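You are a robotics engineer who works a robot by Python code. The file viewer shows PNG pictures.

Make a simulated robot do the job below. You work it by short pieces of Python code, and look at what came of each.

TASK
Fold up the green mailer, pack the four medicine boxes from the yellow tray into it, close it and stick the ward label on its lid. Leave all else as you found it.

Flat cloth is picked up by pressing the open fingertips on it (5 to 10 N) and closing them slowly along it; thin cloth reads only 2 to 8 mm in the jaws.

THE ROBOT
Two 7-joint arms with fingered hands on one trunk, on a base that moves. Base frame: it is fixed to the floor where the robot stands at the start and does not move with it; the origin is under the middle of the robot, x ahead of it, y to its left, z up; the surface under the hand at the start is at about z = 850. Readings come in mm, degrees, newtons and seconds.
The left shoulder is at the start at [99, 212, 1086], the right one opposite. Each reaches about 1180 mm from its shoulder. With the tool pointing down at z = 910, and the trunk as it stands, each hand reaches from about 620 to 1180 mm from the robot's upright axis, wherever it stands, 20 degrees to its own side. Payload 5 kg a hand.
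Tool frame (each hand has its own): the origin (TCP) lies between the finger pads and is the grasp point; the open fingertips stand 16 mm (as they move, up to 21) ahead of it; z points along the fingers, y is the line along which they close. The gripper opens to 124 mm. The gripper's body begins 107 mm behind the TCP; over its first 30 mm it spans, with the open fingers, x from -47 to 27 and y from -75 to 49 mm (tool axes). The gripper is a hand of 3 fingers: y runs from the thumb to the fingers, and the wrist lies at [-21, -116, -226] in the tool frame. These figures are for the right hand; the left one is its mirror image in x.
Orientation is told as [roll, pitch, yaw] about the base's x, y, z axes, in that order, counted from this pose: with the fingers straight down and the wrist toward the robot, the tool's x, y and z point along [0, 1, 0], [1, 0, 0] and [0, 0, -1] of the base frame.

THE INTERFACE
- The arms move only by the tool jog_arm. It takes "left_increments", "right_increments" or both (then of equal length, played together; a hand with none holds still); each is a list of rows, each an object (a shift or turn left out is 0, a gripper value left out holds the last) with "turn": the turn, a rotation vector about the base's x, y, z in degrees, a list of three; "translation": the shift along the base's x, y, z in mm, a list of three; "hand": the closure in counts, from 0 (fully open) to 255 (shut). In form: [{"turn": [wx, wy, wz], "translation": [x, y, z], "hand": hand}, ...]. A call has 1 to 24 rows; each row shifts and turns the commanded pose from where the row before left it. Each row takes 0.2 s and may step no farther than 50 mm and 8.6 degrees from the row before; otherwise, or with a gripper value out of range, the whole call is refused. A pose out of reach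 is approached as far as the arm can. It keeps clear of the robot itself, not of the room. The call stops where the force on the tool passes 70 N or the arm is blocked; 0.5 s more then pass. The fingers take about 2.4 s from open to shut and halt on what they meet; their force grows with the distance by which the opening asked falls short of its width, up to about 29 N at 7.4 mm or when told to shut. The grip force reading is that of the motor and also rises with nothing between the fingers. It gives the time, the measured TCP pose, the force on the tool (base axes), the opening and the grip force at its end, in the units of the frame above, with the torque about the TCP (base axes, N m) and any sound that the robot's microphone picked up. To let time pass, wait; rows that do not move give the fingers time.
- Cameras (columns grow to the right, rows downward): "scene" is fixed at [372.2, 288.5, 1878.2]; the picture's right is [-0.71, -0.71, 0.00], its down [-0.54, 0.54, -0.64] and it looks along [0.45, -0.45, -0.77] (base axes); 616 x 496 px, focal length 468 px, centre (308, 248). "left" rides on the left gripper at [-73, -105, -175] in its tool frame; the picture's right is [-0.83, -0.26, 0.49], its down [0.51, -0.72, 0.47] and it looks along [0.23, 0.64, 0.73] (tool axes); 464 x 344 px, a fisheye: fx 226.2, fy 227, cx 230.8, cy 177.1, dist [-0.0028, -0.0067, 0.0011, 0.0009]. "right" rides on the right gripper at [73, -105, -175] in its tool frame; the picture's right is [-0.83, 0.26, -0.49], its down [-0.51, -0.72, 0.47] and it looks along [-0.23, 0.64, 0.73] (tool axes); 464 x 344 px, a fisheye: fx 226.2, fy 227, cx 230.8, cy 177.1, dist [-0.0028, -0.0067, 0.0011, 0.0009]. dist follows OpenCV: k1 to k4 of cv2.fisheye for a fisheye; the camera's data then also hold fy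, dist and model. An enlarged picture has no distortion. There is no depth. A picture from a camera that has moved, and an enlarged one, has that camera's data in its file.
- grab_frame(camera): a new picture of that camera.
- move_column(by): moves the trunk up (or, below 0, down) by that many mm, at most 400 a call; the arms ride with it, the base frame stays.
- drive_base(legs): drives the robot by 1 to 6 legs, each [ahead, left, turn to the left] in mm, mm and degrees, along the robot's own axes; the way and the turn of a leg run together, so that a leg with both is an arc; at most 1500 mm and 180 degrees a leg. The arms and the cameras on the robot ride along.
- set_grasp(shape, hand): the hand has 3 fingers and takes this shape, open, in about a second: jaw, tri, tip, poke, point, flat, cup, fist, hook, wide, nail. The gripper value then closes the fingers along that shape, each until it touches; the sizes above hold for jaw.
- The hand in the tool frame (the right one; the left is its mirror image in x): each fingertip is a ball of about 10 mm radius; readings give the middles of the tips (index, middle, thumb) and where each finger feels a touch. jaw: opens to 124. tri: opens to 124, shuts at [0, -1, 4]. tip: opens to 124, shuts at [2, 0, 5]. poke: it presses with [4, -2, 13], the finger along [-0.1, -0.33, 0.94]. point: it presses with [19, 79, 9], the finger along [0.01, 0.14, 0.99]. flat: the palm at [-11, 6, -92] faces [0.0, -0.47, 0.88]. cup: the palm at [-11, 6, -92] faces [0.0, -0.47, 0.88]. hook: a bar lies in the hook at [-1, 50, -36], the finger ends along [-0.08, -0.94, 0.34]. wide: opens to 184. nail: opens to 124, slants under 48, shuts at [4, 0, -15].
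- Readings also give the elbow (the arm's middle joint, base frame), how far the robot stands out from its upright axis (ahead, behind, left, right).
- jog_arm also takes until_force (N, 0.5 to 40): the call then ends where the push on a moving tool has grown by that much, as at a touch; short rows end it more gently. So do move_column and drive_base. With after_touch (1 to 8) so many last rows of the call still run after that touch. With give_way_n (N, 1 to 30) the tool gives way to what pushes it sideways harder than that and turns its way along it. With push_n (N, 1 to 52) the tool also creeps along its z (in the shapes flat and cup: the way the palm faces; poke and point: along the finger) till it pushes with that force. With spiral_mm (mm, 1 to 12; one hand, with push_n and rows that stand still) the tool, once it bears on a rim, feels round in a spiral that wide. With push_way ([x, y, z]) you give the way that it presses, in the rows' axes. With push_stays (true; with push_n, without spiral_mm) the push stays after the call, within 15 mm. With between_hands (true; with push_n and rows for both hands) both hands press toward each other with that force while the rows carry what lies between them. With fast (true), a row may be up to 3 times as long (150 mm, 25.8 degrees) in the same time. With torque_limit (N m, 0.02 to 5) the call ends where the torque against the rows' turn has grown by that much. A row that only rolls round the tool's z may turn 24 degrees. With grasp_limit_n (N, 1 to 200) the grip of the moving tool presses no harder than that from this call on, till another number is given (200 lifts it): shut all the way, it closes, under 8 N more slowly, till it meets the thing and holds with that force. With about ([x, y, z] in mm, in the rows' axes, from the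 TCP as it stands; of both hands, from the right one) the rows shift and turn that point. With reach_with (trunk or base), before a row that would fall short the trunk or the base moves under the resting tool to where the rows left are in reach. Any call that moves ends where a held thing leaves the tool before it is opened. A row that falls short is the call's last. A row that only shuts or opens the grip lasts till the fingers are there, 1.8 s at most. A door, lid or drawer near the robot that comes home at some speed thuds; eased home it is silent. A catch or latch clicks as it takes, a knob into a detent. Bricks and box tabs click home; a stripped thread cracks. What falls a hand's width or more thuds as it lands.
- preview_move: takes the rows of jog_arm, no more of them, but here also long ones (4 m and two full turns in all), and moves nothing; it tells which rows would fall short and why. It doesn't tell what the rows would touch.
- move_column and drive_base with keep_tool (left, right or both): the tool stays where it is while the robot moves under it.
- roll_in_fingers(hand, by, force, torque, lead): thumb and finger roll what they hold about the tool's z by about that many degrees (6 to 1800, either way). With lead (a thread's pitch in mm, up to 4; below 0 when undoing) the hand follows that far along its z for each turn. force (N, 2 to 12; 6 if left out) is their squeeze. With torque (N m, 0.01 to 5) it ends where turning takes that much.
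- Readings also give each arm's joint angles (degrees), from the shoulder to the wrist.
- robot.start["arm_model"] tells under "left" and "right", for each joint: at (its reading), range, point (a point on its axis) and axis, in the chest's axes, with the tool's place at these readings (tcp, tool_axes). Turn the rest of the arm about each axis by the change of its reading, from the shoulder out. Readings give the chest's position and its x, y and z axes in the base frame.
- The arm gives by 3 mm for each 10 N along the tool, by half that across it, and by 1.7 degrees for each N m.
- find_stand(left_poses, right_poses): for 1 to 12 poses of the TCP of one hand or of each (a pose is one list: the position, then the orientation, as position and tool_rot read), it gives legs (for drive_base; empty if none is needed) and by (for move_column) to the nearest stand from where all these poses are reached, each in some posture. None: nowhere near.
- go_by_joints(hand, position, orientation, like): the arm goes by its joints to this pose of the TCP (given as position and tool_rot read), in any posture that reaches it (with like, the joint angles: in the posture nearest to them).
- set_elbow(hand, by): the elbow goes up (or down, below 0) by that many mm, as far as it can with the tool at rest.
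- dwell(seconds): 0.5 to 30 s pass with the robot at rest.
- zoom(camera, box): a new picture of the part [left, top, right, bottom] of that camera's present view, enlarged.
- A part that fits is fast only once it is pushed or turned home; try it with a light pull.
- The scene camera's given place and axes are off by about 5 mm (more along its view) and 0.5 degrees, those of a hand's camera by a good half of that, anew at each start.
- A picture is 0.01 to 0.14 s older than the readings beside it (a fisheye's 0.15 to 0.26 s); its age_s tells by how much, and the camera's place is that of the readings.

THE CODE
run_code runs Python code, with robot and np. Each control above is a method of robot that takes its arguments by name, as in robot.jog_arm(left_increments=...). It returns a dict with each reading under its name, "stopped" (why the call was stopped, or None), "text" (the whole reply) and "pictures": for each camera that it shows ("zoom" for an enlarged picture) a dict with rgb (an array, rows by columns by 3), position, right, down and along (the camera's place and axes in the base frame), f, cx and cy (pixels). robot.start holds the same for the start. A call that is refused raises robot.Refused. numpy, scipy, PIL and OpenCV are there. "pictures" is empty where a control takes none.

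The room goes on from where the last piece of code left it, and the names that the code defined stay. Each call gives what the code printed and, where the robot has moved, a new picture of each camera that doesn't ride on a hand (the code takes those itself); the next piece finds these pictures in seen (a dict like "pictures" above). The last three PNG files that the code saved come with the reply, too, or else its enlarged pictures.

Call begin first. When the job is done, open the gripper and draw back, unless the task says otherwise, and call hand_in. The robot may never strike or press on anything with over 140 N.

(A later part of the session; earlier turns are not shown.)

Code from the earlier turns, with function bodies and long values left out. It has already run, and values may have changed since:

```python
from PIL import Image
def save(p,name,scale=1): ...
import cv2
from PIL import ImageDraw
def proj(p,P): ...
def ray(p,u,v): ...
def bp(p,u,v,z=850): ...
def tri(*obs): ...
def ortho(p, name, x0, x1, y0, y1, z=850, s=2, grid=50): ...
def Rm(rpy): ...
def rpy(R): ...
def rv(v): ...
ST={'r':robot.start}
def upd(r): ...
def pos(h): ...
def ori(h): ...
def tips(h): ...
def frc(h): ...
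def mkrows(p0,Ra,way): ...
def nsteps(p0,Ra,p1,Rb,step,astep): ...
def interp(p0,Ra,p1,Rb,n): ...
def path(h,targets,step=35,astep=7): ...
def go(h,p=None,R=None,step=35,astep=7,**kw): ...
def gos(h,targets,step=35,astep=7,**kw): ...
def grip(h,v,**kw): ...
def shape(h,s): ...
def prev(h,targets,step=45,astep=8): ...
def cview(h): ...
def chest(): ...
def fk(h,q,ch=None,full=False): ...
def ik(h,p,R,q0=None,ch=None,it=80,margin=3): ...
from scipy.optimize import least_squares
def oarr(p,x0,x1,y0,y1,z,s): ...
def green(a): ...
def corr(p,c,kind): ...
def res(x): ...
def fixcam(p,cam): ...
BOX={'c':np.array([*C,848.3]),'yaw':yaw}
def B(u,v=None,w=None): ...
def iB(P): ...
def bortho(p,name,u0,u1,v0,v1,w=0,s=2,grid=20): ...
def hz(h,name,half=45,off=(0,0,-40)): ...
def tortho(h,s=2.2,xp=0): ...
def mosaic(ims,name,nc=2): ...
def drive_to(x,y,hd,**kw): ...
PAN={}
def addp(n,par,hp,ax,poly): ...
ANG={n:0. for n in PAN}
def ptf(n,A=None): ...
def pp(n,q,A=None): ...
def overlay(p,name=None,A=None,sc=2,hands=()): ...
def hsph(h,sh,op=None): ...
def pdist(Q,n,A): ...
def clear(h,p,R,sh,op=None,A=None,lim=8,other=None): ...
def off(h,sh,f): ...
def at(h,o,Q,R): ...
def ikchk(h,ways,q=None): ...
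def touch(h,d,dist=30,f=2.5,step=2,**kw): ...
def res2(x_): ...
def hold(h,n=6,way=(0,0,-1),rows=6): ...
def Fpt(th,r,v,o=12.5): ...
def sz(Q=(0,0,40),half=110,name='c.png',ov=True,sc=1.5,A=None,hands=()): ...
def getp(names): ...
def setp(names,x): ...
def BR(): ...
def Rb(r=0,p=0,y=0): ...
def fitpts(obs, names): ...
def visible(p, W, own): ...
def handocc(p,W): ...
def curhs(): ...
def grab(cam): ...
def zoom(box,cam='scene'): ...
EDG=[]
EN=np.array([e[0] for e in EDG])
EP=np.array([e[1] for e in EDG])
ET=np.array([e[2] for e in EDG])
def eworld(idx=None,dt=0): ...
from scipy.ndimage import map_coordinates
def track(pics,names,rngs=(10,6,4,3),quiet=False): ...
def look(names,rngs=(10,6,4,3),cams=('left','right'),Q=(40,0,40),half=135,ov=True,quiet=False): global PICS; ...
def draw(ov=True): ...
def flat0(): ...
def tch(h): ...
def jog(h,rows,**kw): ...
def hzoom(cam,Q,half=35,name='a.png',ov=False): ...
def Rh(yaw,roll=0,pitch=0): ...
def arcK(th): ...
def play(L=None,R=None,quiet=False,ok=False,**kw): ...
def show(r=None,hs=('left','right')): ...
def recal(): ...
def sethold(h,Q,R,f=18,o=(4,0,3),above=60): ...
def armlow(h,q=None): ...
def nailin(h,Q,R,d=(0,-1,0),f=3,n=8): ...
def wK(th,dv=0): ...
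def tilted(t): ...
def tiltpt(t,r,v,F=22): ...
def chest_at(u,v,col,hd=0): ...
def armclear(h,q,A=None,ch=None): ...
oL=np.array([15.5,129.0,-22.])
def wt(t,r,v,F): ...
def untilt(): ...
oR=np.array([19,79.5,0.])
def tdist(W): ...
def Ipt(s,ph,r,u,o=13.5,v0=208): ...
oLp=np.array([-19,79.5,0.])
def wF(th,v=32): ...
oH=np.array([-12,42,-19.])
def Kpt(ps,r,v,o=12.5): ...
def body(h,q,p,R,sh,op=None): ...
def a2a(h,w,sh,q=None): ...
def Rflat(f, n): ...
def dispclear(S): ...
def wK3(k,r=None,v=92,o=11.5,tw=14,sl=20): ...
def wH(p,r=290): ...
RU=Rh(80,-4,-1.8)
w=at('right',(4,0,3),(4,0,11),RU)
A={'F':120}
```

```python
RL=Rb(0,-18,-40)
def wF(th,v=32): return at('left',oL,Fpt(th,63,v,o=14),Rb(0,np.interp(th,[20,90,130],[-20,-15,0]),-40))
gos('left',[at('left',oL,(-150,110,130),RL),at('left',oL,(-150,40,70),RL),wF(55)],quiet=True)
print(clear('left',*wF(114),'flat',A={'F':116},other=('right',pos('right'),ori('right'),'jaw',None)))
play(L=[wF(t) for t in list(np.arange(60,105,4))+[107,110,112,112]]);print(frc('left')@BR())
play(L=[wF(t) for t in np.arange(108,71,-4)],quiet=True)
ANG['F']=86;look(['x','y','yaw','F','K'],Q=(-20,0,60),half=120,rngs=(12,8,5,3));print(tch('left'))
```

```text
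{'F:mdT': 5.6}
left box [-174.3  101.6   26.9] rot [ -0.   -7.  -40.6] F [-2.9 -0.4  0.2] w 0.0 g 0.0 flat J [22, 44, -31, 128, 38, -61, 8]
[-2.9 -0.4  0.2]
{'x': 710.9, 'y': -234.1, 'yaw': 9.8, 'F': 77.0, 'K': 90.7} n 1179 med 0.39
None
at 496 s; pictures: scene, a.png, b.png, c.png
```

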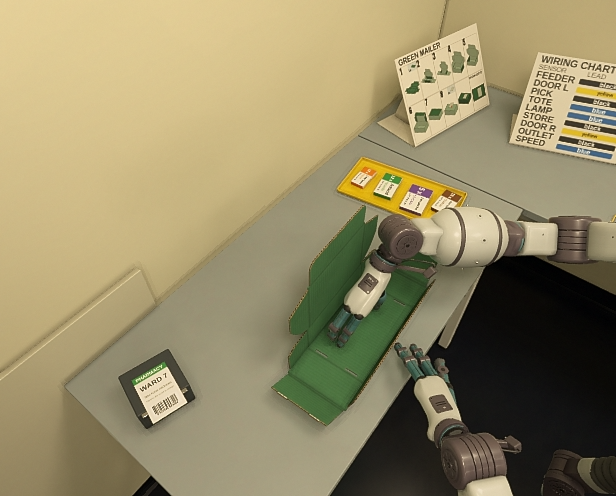

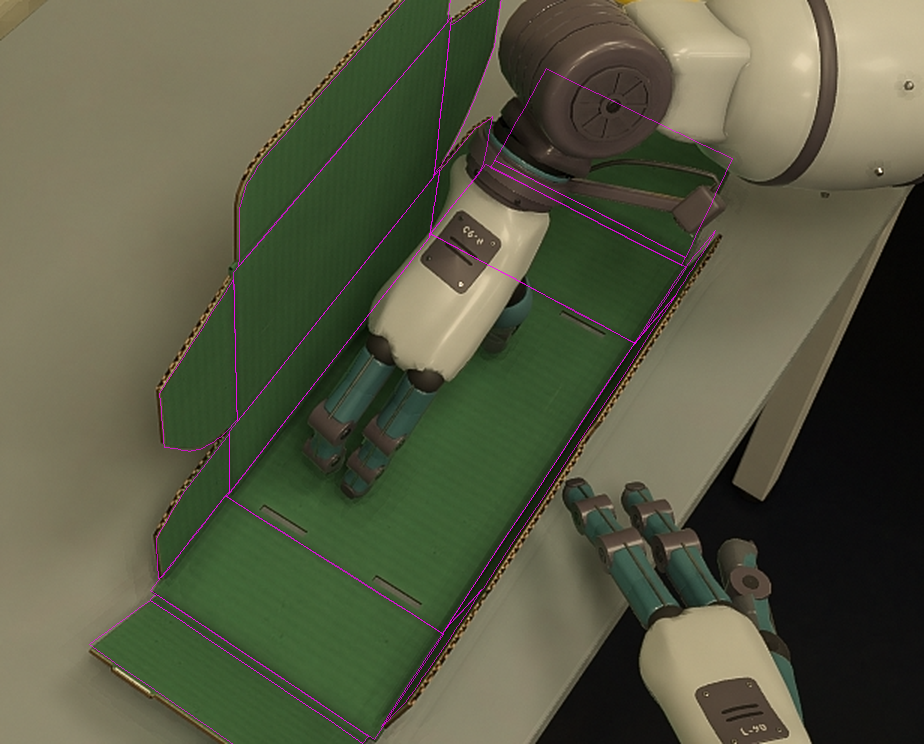

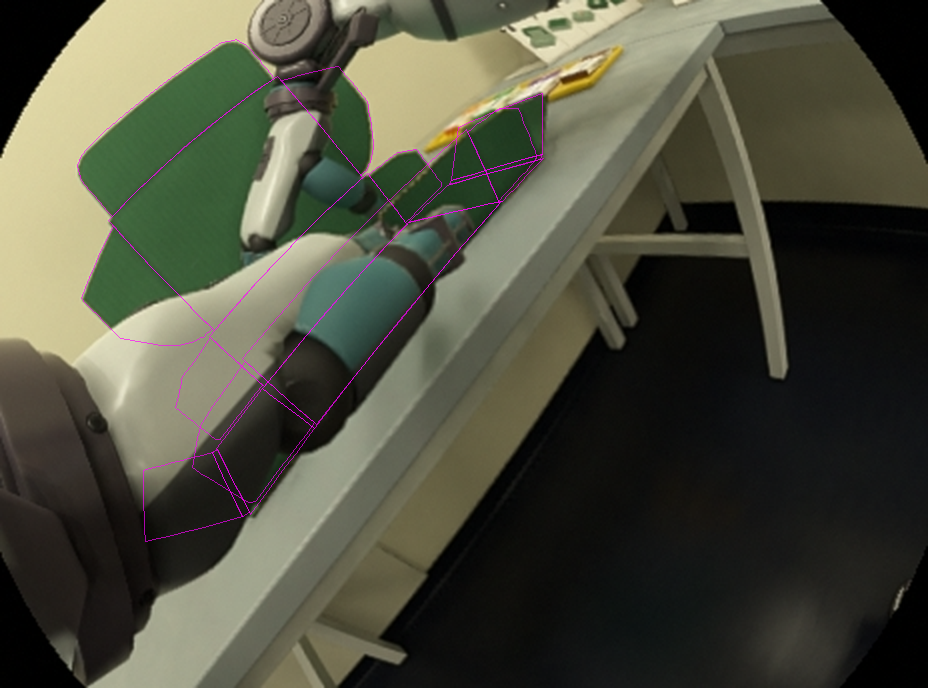

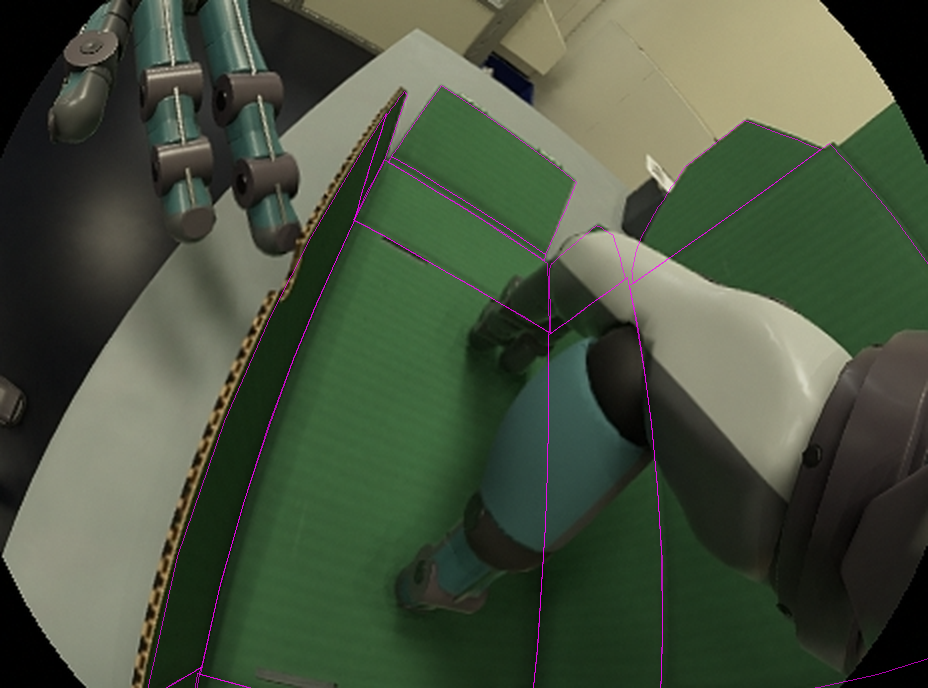

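```python
play(L=[wF(t) for t in list(np.arange(76,113,4))+[115,118,120,120]]);print(iB(tips('left'))[1],Fpt(120,63,32,14))
ANG['F']=117;look(['x','y','yaw','F','K'],Q=(-20,0,60),half=120,rngs=(12,8,5,3));Image.open('c.png').save('d.png')
play(L=[wF(t) for t in np.arange(116,75,-4)],quiet=True)
ANG['F']=86;look(['x','y','yaw','F','K'],Q=(-20,0,60),half=120,rngs=(12,8,5,3));print(tch('left'));Image.open('d.png').save('b.png')
```

```text
left box [-169.1  101.6   33.8] rot [  0.3  -4.5 -40.3] F [-2.  -1.3  2.2] w 0.0 g 0.0 flat J [25, 44, -32, 128, 39, -65, 8]
[-59.6  28.7  72.7] [-60.1  32.   61.6]
{'x': 709.7, 'y': -234.8, 'yaw': 9.8, 'F': 117.4, 'K': 90.5} n 1168 med 0.36
{'x': 707.5, 'y': -235.1, 'yaw': 9.4, 'F': 80.7, 'K': 90.0} n 1084 med 0.33
[None, array([-96.7,  28.3,  76.8]), None]
at 509 s; pictures: scene, a.png, c.png, b.png
```

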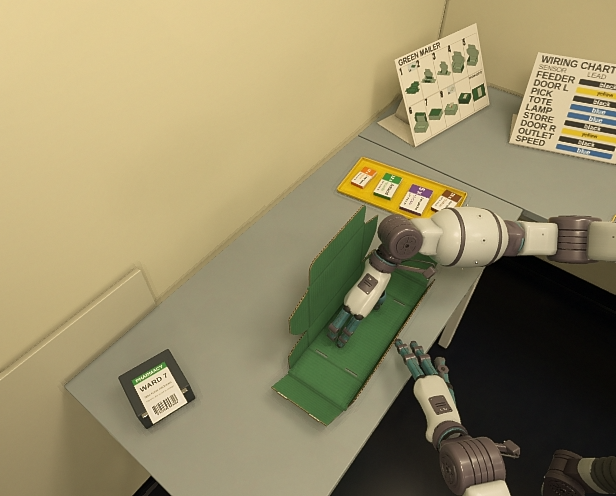

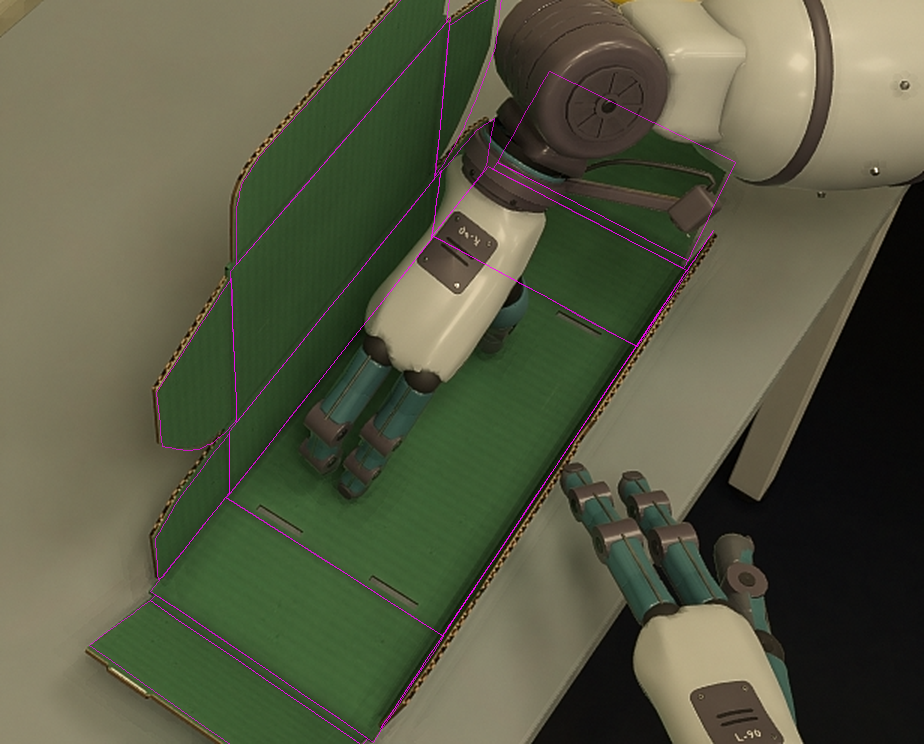

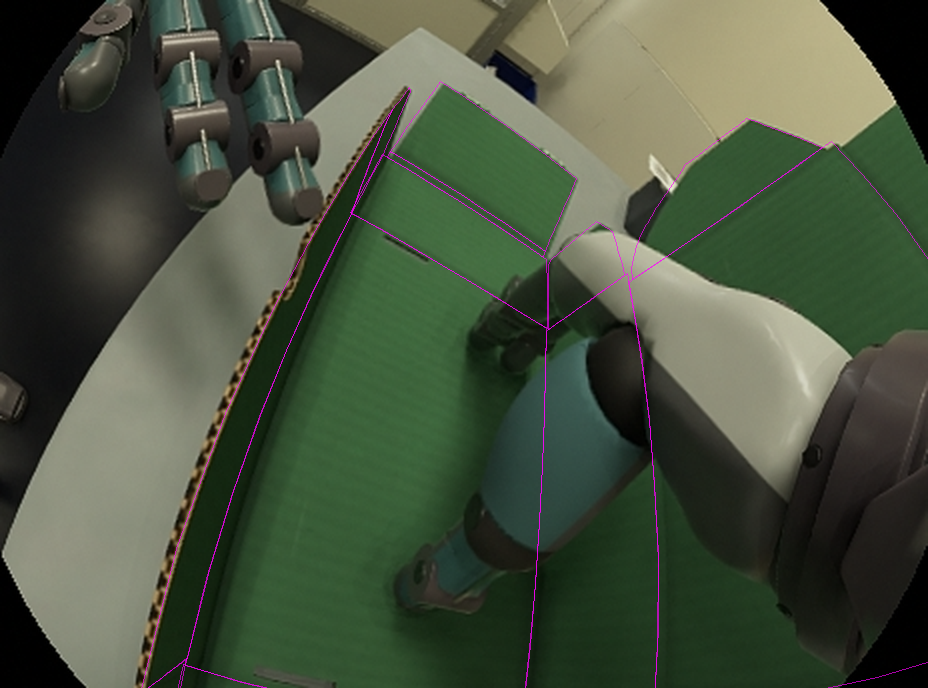

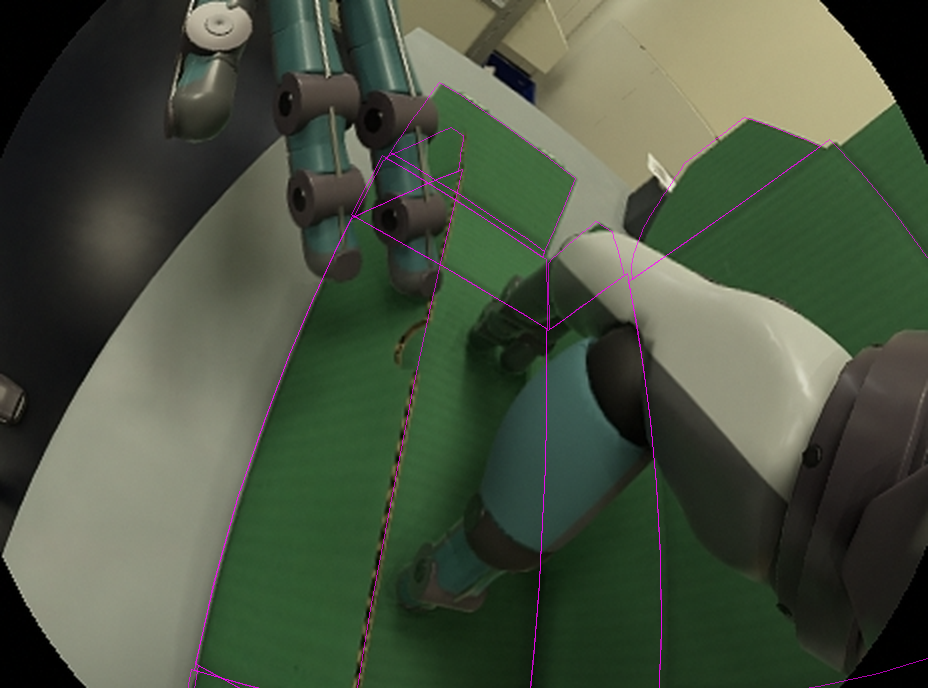

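```python
jog('left',[(-8,0,2),(-10,0,2),(-15,5,5)])
TH_=2.8
for n in PAN:
    par,hp,ax,poly=PAN[n];hp=hp.copy();hp[2]=-TH_/2;PAN[n]=(par,hp,ax,poly)
# edge kinds and outward normals
EO=[];EK=[]
for n,pt,tg in EDG:
    poly=PAN[n][3][:,:2].astype(np.float32);o=np.array([-tg[1],tg[0],0])
    if cv2.pointPolygonTest(poly,(float(pt[0]+o[0]),float(pt[1]+o[1])),False)>0: o=-o
    EO.append(o);q=pt+o*0.6
    EK.append(any(cv2.pointPolygonTest(PAN[m][3][:,:2].astype(np.float32),(float(q[0]),float(q[1])),False)>0 for m in PAN if m!=n))
EO=np.array(EO);EK=np.array(EK)
def eworld(face,d=0):
    W=np.zeros_like(EP)
    for n in PAN:
        m=EN==n;Q=EP[m]+(d[m] if np.ndim(d) else 0);Q[:,2]=face[n];W[m]=pp(n,Q)
    return B(W)
def faces(p):
    o=iB(p['position']);F={}
    for n in PAN:
        R,t=ptf(n);F[n]=0. if ((o-t)@R)[2]>-1 else -TH_
    return F
def track(pics,names,rngs=(10,6,4,3),quiet=False):
    x0=getp(names);feats=[]
    for p in pics:
        a=p['rgb'].astype(np.float32);g=cv2.GaussianBlur(green(a),(0,0),0.6);l=cv2.GaussianBlur(np.log(a[...,1]+10),(0,0),0.6);feats.append((g,l))
    for rg in rngs:
        M=[]
        for p,(g,l) in zip(pics,feats):
            Fc=faces(p);W=eworld(Fc);uv=proj(p,W);tg=proj(p,eworld(Fc,ET))-uv;ou=proj(p,eworld(Fc,EO))-uv
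            pxmm=p['f']/np.linalg.norm(W-p['position'],axis=1);ln=np.linalg.norm(tg,axis=1);tg/=ln[:,None]+1e-9;nr=np.c_[-tg[:,1],tg[:,0]];sg=(nr*ou).sum(1);nr*=np.sign(sg)[:,None]
            H_,W_=g.shape;ok=(uv[:,0]>4)&(uv[:,0]<W_-5)&(uv[:,1]>4)&(uv[:,1]<H_-5)&((W-p['position'])@p['along']>10)&(ln>0.25*pxmm)&(np.abs(sg)>0.06*pxmm)
            if p.get('model')=='fisheye': ok&=np.hypot(uv[:,0]-231,uv[:,1]-177)<240
            ok&=handocc(p,W);idx=np.where(ok)[0];idx=idx[visible(p,W[idx],EN[idx])]
            s=np.linspace(-1,1,41)[None]*np.maximum(rg*pxmm[idx],1.5)[:,None];xy=uv[idx,None]+nr[idx,None]*s[...,None]
            def gr(im,k=0.7):
                A_=xy+nr[idx,None]*k;B_=xy-nr[idx,None]*k
                return map_coordinates(im,[A_[...,1],A_[...,0]],order=1,mode='nearest')-map_coordinates(im,[B_[...,1],B_[...,0]],order=1,mode='nearest')
            gv=map_coordinates(g,[xy[...,1],xy[...,0]],order=1,mode='nearest');gg=gr(g);gl=np.abs(gr(l))
            sc=np.where(EK[idx][:,None],np.maximum(-gg,0)*3+gl*0.5*(gv>0.2),np.maximum(-gg,0)*4)*(gv>0.06)*(1-0.3*np.linspace(-1,1,41)**2)
            j=sc.argmax(1);m=sc.max(1);k=(m>0.08)&(j>0)&(j<40)
            M.append((p,Fc,idx[k],xy[np.arange(len(idx)),j][k],nr[idx][k],np.minimum(m[k]/0.5,1)/pxmm[idx][k]*np.minimum(1,pxmm[idx][k]/0.8)))
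        def f(x):
            setp(names,x)
            return np.r_[np.concatenate([((proj(p,eworld(Fc)[i])-t)*n_).sum(1)*w for p,Fc,i,t,n_,w in M]),(x-x0)*0.02]
        s=least_squares(f,getp(names),loss='soft_l1' if rg>4 else 'cauchy',f_scale=max(1,rg/4),max_nfev=12);r_=f(s.x)
    if not quiet: print(dict(zip(names,s.x.round(1).tolist())),'n',len(r_),'med',np.median(np.abs(r_)).round(2))
def overlay(p,name=None,A=None,sc=2,hands=(),hid=False):
    I=Image.fromarray(p['rgb']).resize((int(p['rgb'].shape[1]*sc),int(p['rgb'].shape[0]*sc)),Image.LANCZOS);d=ImageDraw.Draw(I,'RGBA')
    Fc=faces(p);W=eworld(Fc);ok=((W-p['position'])@p['along']>5)&visible(p,W,EN)&handocc(p,W)
    a=(proj(p,eworld(Fc,ET*2))+.5)*sc;b=(proj(p,eworld(Fc,-ET*2))+.5)*sc
    for i in np.where(ok)[0]: d.line([tuple(a[i]),tuple(b[i])],fill=(255,0,255,220))
    for h in hands:
        for c in tips(h):
            u=(proj(p,c)+.5)*sc;r=10*p['f']/np.linalg.norm(c-p['position'])*sc;d.ellipse([u[0]-r,u[1]-r,u[0]+r,u[1]+r],outline=(255,255,0,200))
    if name: I.save(name)
    return I
BOX['c'][0]=712
look(['x','y','yaw','F','K','lid'],Q=(-20,0,60),half=120,rngs=(12,8,5,3))
for p in PICS: 
    n=['x','y','yaw','F','K'];x0=getp(n);track([p],n,(5,3));setp(n,x0)
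```

```text
[-241.4  101.2    7.6] F [-0.1  0.3  0.3] tch None 
{'x': 710.7, 'y': -234.6, 'yaw': 10.0, 'F': 82.9, 'K': 88.2, 'lid': 1.1} n 727 med 0.32
{'x': 710.2, 'y': -235.2, 'yaw': 9.9, 'F': 83.3, 'K': 88.1} n 358 med 0.24
{'x': 711.0, 'y': -236.7, 'yaw': 10.9, 'F': 89.2, 'K': 87.6} n 152 med 0.31
{'x': 711.2, 'y': -231.9, 'yaw': 10.2, 'F': 82.9, 'K': 87.9} n 137 med 0.34
at 514 s; pictures: scene, a.png, b.png, c.png
```

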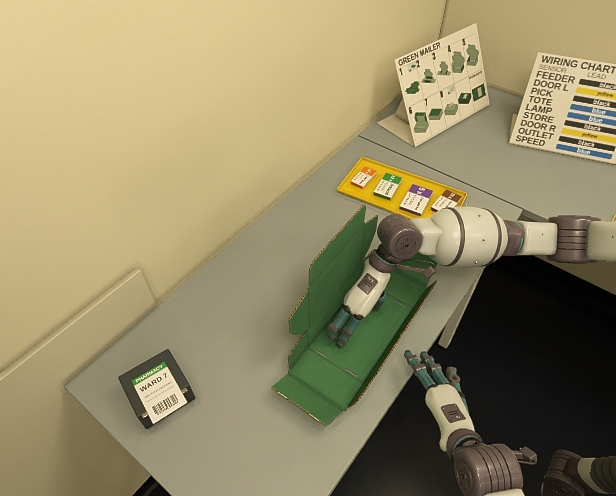

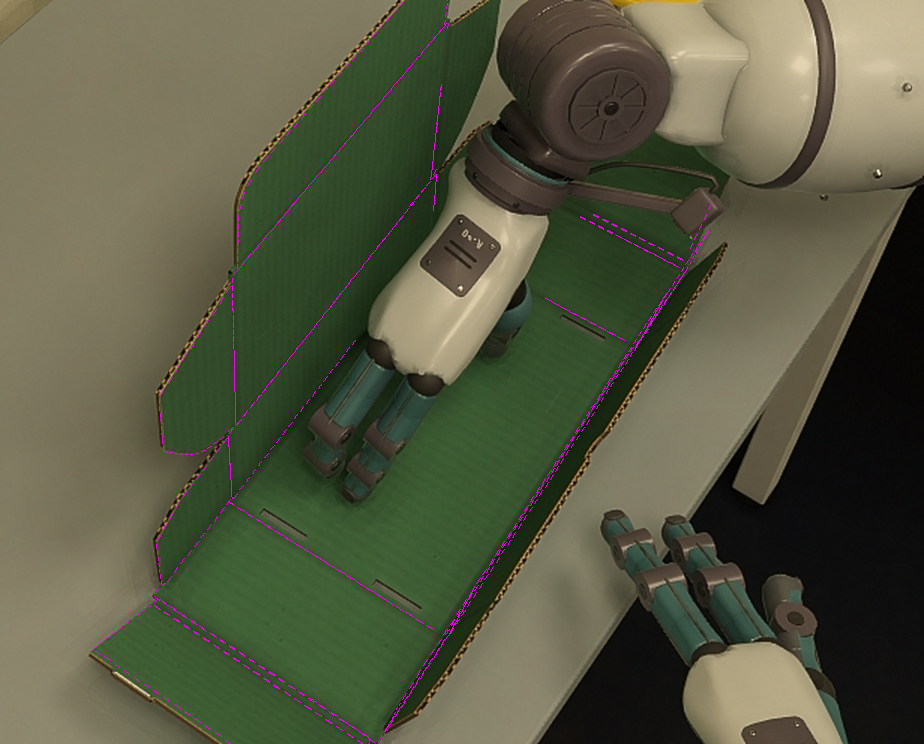

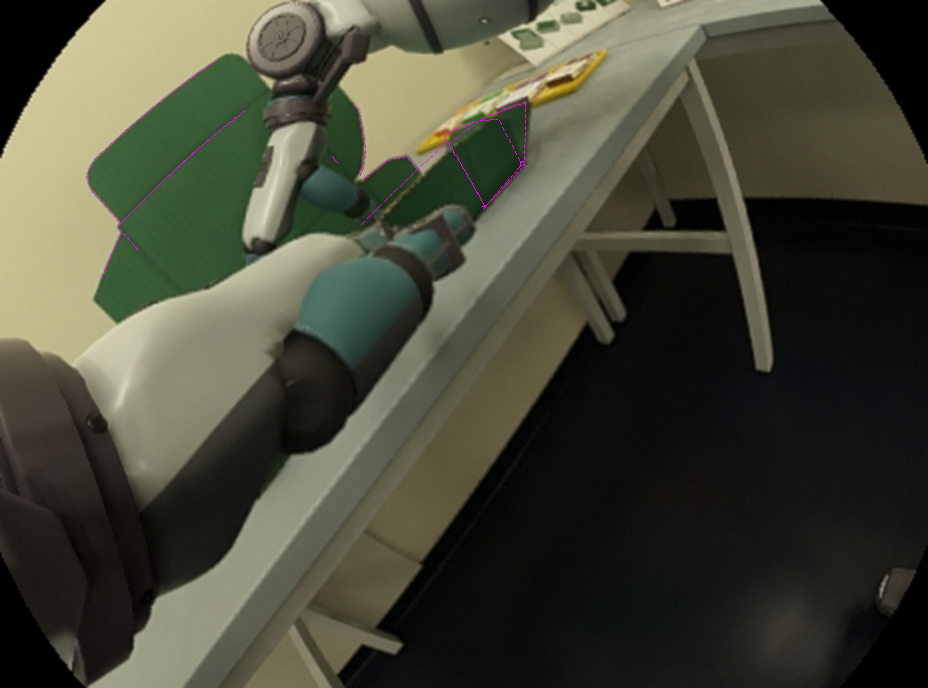

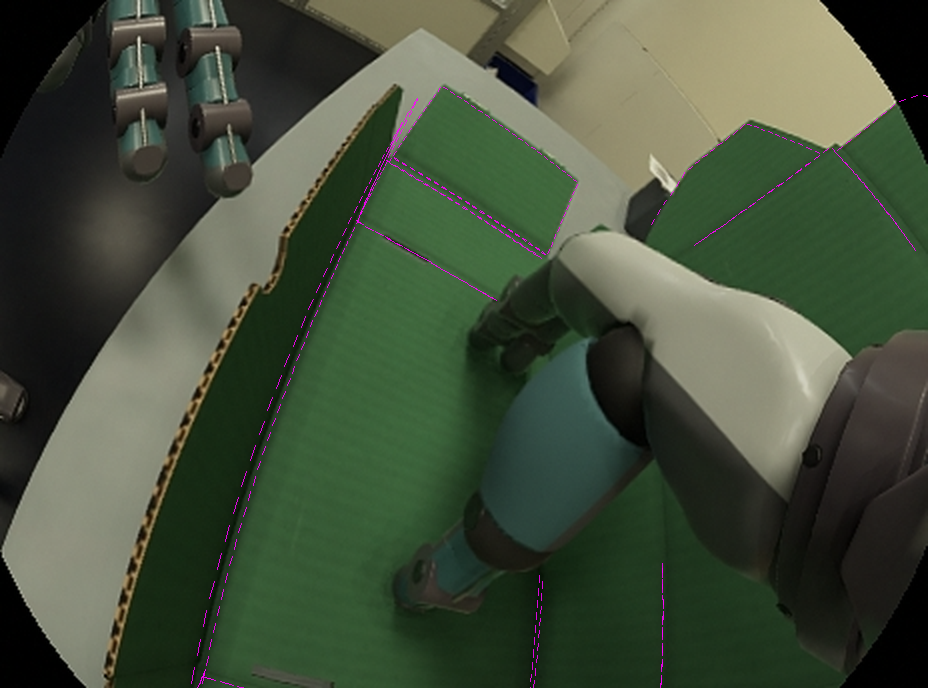

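```python
ANG['F']=70;track(PICS,['x','y','yaw','F','K','lid'],(8,5,3));draw()
upd(robot.dwell(seconds=10));look(['F','K'],Q=(-20,0,60),half=120,rngs=(8,5,3));print(ST['r']['left_fingertips'])
```

```text
{'x': 709.2, 'y': -234.0, 'yaw': 9.7, 'F': 72.2, 'K': 88.0, 'lid': 1.1} n 796 med 0.34
{'F': 72.2, 'K': 87.9} n 808 med 0.35
[[-16.3, 119.4, -30.0], [16.0, 131.0, -23.6], [-51.6, 68.1, -58.0]]
at 528 s; pictures: scene, a.png, b.png, c.png
```

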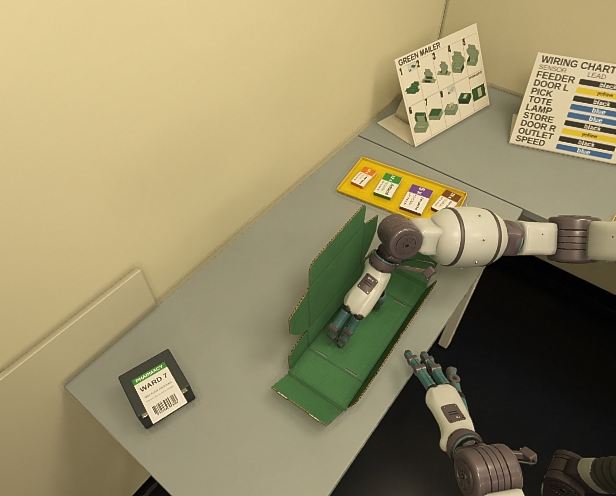

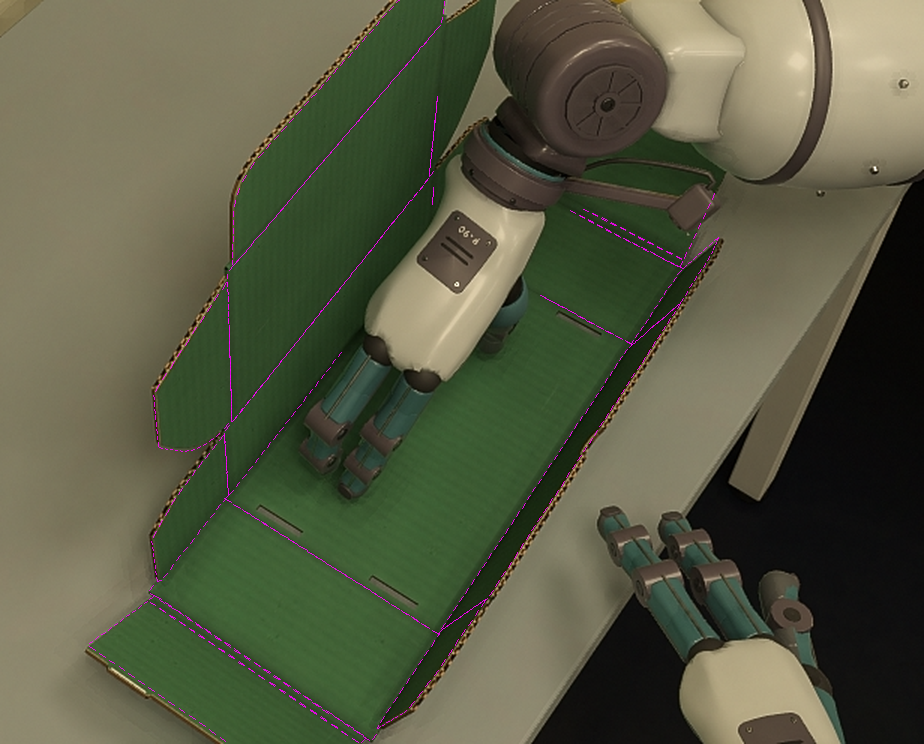

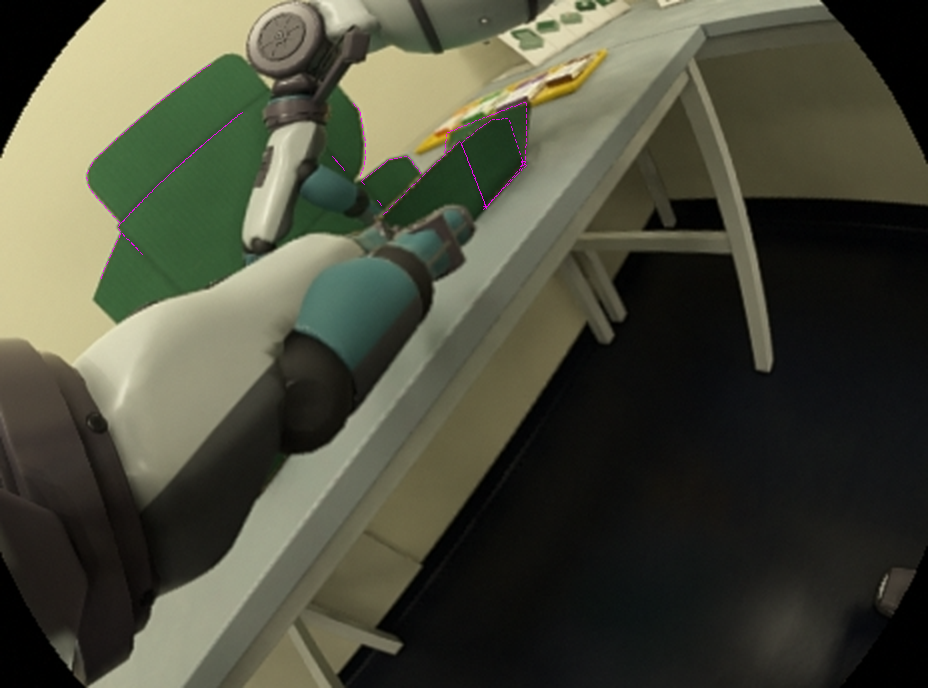

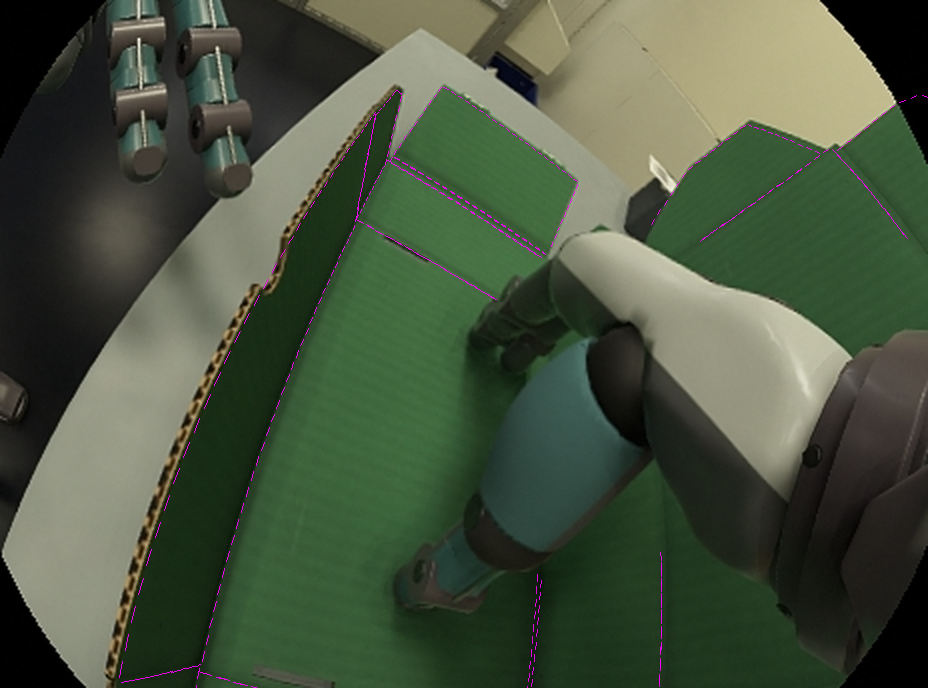

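```python
oL=np.array([16,130.5,-23.])
def wF(th,v=32,r=53): return at('left',oL,Fpt(th,r,v,o=13),Rb(0,-17,-35))
go('left',*wF(62),quiet=True)
play(L=[wF(t) for t in list(np.arange(66,111,4))+[114,117,118,118]]);print(iB(tips('left'))[1],Fpt(118,53,32,13),tch('left'))
ANG['F']=116;look(['x','y','yaw','F'],Q=(-20,0,60),half=120,rngs=(12,8,5,3));Image.open('c.png').save('d.png')
play(L=[wF(t) for t in np.arange(114,53,-4)],quiet=True)
for a in(72,80,88):
    ANG['F']=a
    if a==72: look(['F'],Q=(-20,0,60),half=120,rngs=(12,8,5,3))
    else: track(PICS,['F'],(12,8,5,3))
print(tch('left'));draw();Image.open('d.png').save('b.png')
```

```text
left box [-173.    87.3   -8.7] rot [  0.  -17.3 -35.5] F [-1.7 -1.1  1.3] w 0.0 g 0.0 flat J [11, 41, -27, 127, 28, -46, 8]
[-67.8  31.2  55.5] [-66.1  32.   52.9] [None, array([-55.2,  30.1,  56.5]), None]
{'x': 710.1, 'y': -235.5, 'yaw': 9.7, 'F': 114.1} n 803 med 0.48
{'F': 86.4} n 752 med 0.4
{'F': 86.5} n 788 med 0.41
{'F': 86.5} n 788 med 0.41
None
at 543 s; pictures: scene, a.png, c.png, b.png
```

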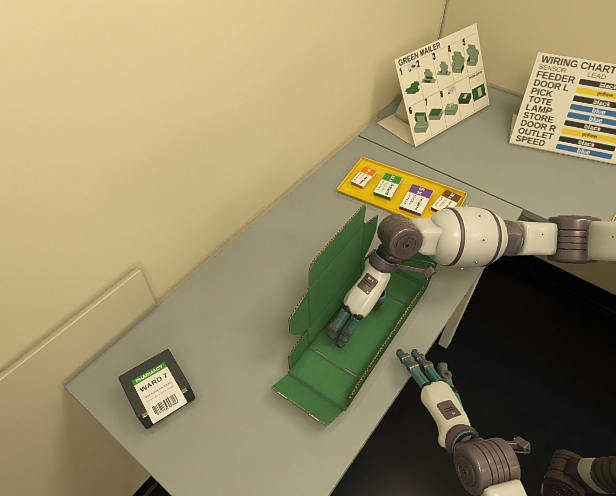

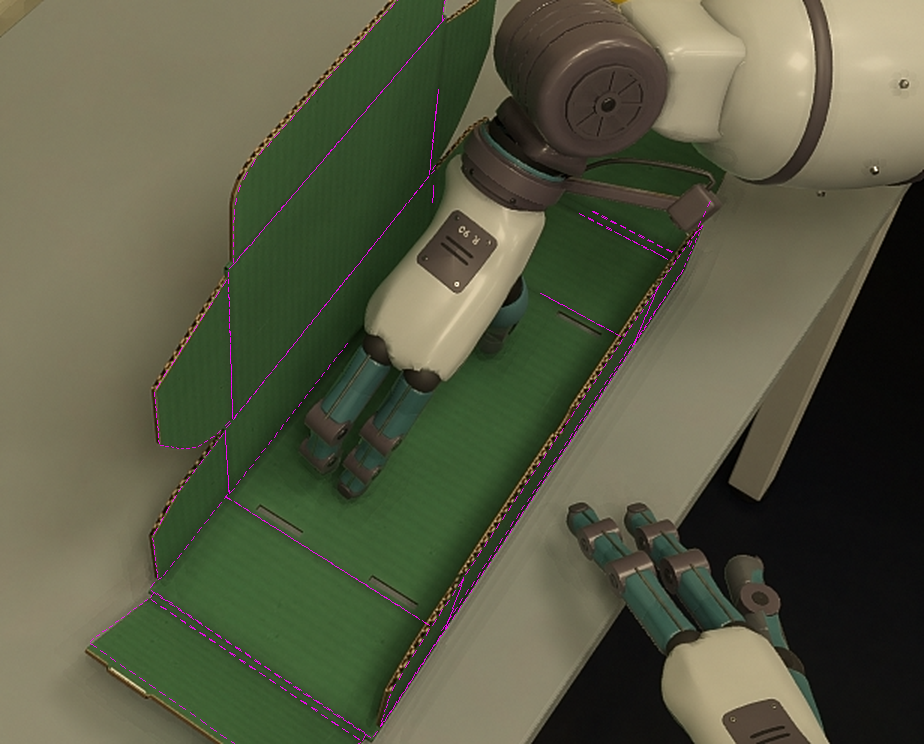

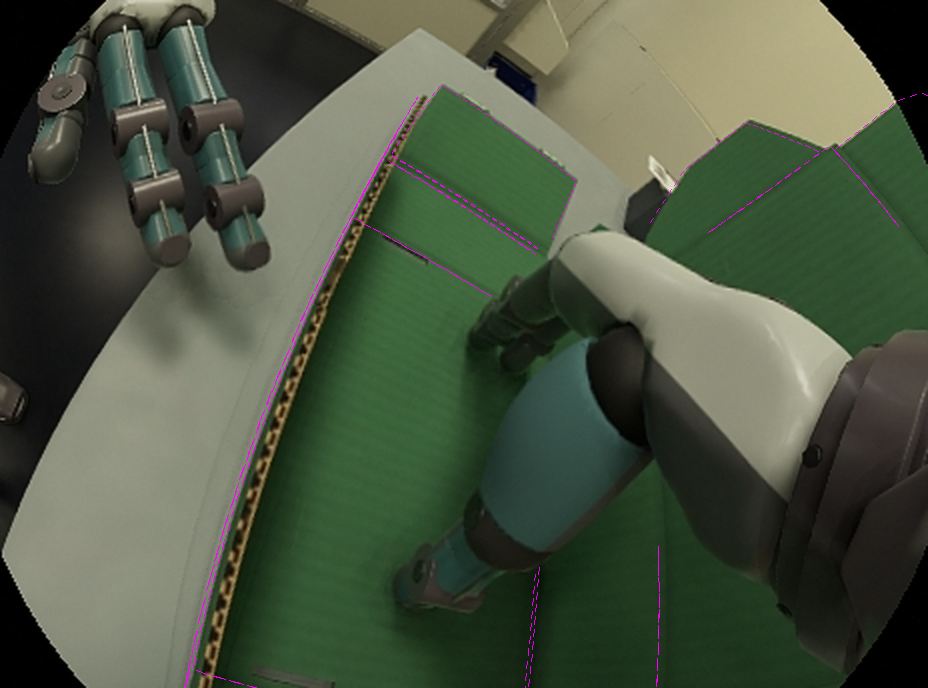

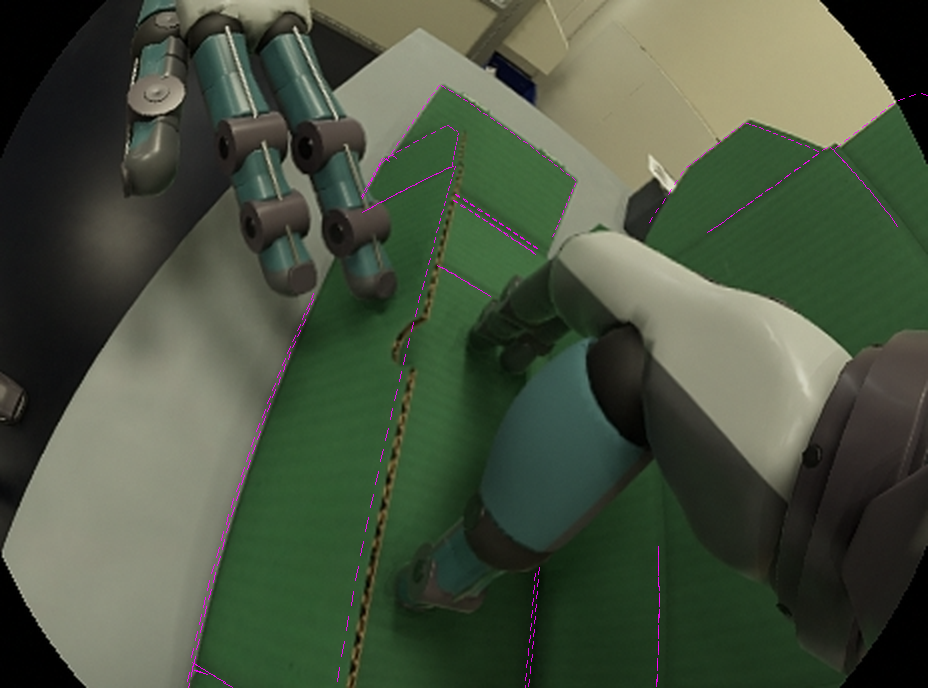

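```python
ANG['F']=88
go('left',*at('left',oL,(-170,120,130),Rb(0,-12,-35)),quiet=True)
jog('right',[(0,0,8),(0,0,12)]);sethold('right',(2,-35),RU,f=18,above=30)
shape('left','point')
def Ept(wall,s,e,r=52,w=46,o=12):
    t=np.radians(e);sg=1 if wall=='K' else -1
    d=np.array([-sg*np.sin(t),s*np.cos(t),0]);n=np.array([sg*np.cos(t),s*np.sin(t),0])
    return np.array([sg*79.5,s*123,w])+r*d+o*n
def wE(h,wall,e,r=52,w=46,o=12):
    s=1 if h=='left' else -1;oo=oLp if h=='left' else oR
    yw=np.interp(e,[0,60,120],[-35,-60,-85]) if wall=='F' else np.interp(e,[0,50,120],[-92,-85,-70])
    return at(h,oo,Ept(wall,s,e,r,w,o),Rb(0,-15,s*yw))
oth=('right',pos('right'),ori('right'),'jaw',None)
for wall in 'FK':
    q=None
    for e in(-12,0,30,60,90,122):
        w=wE('left',wall,e);A={wall+'eL':max(e,0)}
        if wall=='K': A['FeL']=93
        q,er,_=ik('left',*w,q);print(wall,e,q.round(),round(er),clear('left',*w,'point',A=A,lim=9,other=oth),dispclear(body('left',q,*w,'point')))
print(clear('right',pos('right'),ori('right'),'jaw',A={'FeL':124,'KeL':124},lim=25))
```

```text
[ 8.7  2.  24.6] F [0.3 0.1 0.5] tch None 
[  6.8 -35.2  15.1] F [-0.8 -1.3 16.1] tch [None, array([30.8, 38.4,  1.8]), array([  -9.8, -114.7,    2. ])] 
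left box [-280.7  177.9   79.1] rot [  0.  -11.9 -35.4] F [0.4 1.1 0.1] w 0.0 g 0.1 point J [-6, 61, -10, 144, 36, -47, 18]
[[-18.7, 79.6, -0.5], [13.9, -7.8, -67.0], [-23.0, 38.7, -31.5]]
F -12 [ 11.  61. -22. 124.  48. -36.   6.] 0 {} 334
F 0 [ 13.  61. -23. 122.  49. -35.   5.] 0 {'FeL:ix2': 3.8, 'FeL:ix3': 1.9, 'FeL:ixT': 0.0} 323
F 30 [ 28.  63. -35. 112.  78. -34. -24.] 0 {'FeL:ix2': 5.2, 'FeL:ix3': 2.7, 'FeL:ixT': 0.2} 285
F 60 [ 34.  55. -32. 102.  91. -48. -47.] 0 {'FeL:ix2': 6.6, 'FeL:ix3': 3.7, 'FeL:ixT': 0.8} 254
F 90 [ 40.  47. -32.  93.  95. -63. -60.] 0 {'FeL:ix2': 7.8, 'FeL:ix3': 4.7, 'FeL:ixT': 1.7} 209
F 122 [ 48.  42. -37.  85.  99. -72. -70.] 0 {'FeL:ix2': 8.3, 'FeL:ix3': 5.4, 'FeL:ixT': 2.6} 168
K -12 [ 70.  28. -43.  41. 102. -87. -95.] 0 {} 66
K 0 [ 69.  30. -43.  44. 103. -87. -94.] 0 {'KeL:ix2': 0.3, 'KeL:ix3': 0.2, 'KeL:ixT': 0.1} 68
K 30 [ 62.  36. -41.  58. 103. -82. -85.] 0 {'KeL:ix2': 3.2, 'KeL:ix3': 1.8, 'KeL:ixT': 0.3} 89
K 60 [ 55.  39. -37.  70. 101. -76. -77.] 0 {'KeL:ix2': 5.9, 'KeL:ix3': 3.4, 'KeL:ixT': 0.9} 121
K 90 [ 49.  41. -34.  80.  97. -69. -67.] 0 {'KeL:ix2': 7.8, 'KeL:ix3': 4.8, 'KeL:ixT': 1.7} 150
K 122 [ 46.  41. -34.  86.  91. -63. -57.] 0 {'KeL:ix2': 8.6, 'KeL:ix3': 5.6, 'KeL:ixT': 2.6} 174
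{'base:th2': 20.1, 'base:th3': 10.2, 'base:thT': 0.4, 'base:ix2': 17.9, 'base:ix3': 10.2, 'base:ixT': 2.5, 'base:md2': 19.1, 'base:md3': 11.3, 'base:mdT': 3.4, 'SR:th3': 18.5, 'SR:thT': 11.2, 'table:th2': 22.1, 'table:th3': 12.2, 'table:thT': 2.4, 'table:ix2': 19.9, 'table:ix3': 12.2, 'table:ixT': 4.5, 'table:md2': 21.1, 'table:md3': 13.3, 'table:mdT': 5.4}
at 555 s; pictures: scene
```

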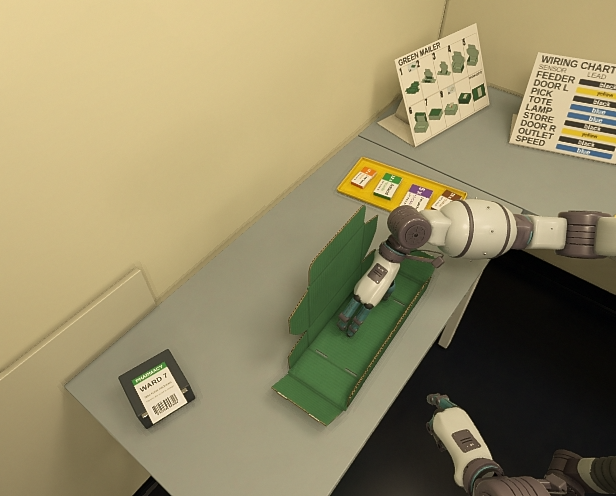

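```python
def ear(h,wall,e1,e0=-15,back=70):
    k=h[0].upper()
    play(**{k:[wE(h,wall,e) for e in list(np.arange(e0,e1-6,6))+[e1-4,e1-1,e1,e1]]},quiet=True);print('peak',iB(tips(h))[0],Ept(wall,1 if h=='left' else -1,e1),tch(h),frc(h)@BR())
    play(**{k:[wE(h,wall,e) for e in np.arange(e1-4,back,-6)]},quiet=True);print(tch(h))
track([sz(name=None,half=130),grab('right')],['x','y','yaw'],(5,3))
w=wE('left','F',-18);gos('left',[(w[0]+[0,0,70],w[1]),w],quiet=True)
ear('left','F',120,e0=-12)
ANG['FeL']=90;look(['x','y','yaw','F','FeL'],Q=(0,110,50),half=70,rngs=(12,8,5,3))
```

```text
{'x': 709.2, 'y': -234.2, 'yaw': 9.7} n 748 med 0.38
peak [-29.9 108.8  46.5] [-28.5 107.4  46. ] [array([-35. ,  99.1,  40.7]), None, None] [ 0.3  0.9 -0.4]
None
{'x': 709.8, 'y': -234.5, 'yaw': 9.9, 'F': 84.0, 'FeL': 80.8} n 780 med 0.34
at 569 s; pictures: scene, a.png, b.png, c.png
```

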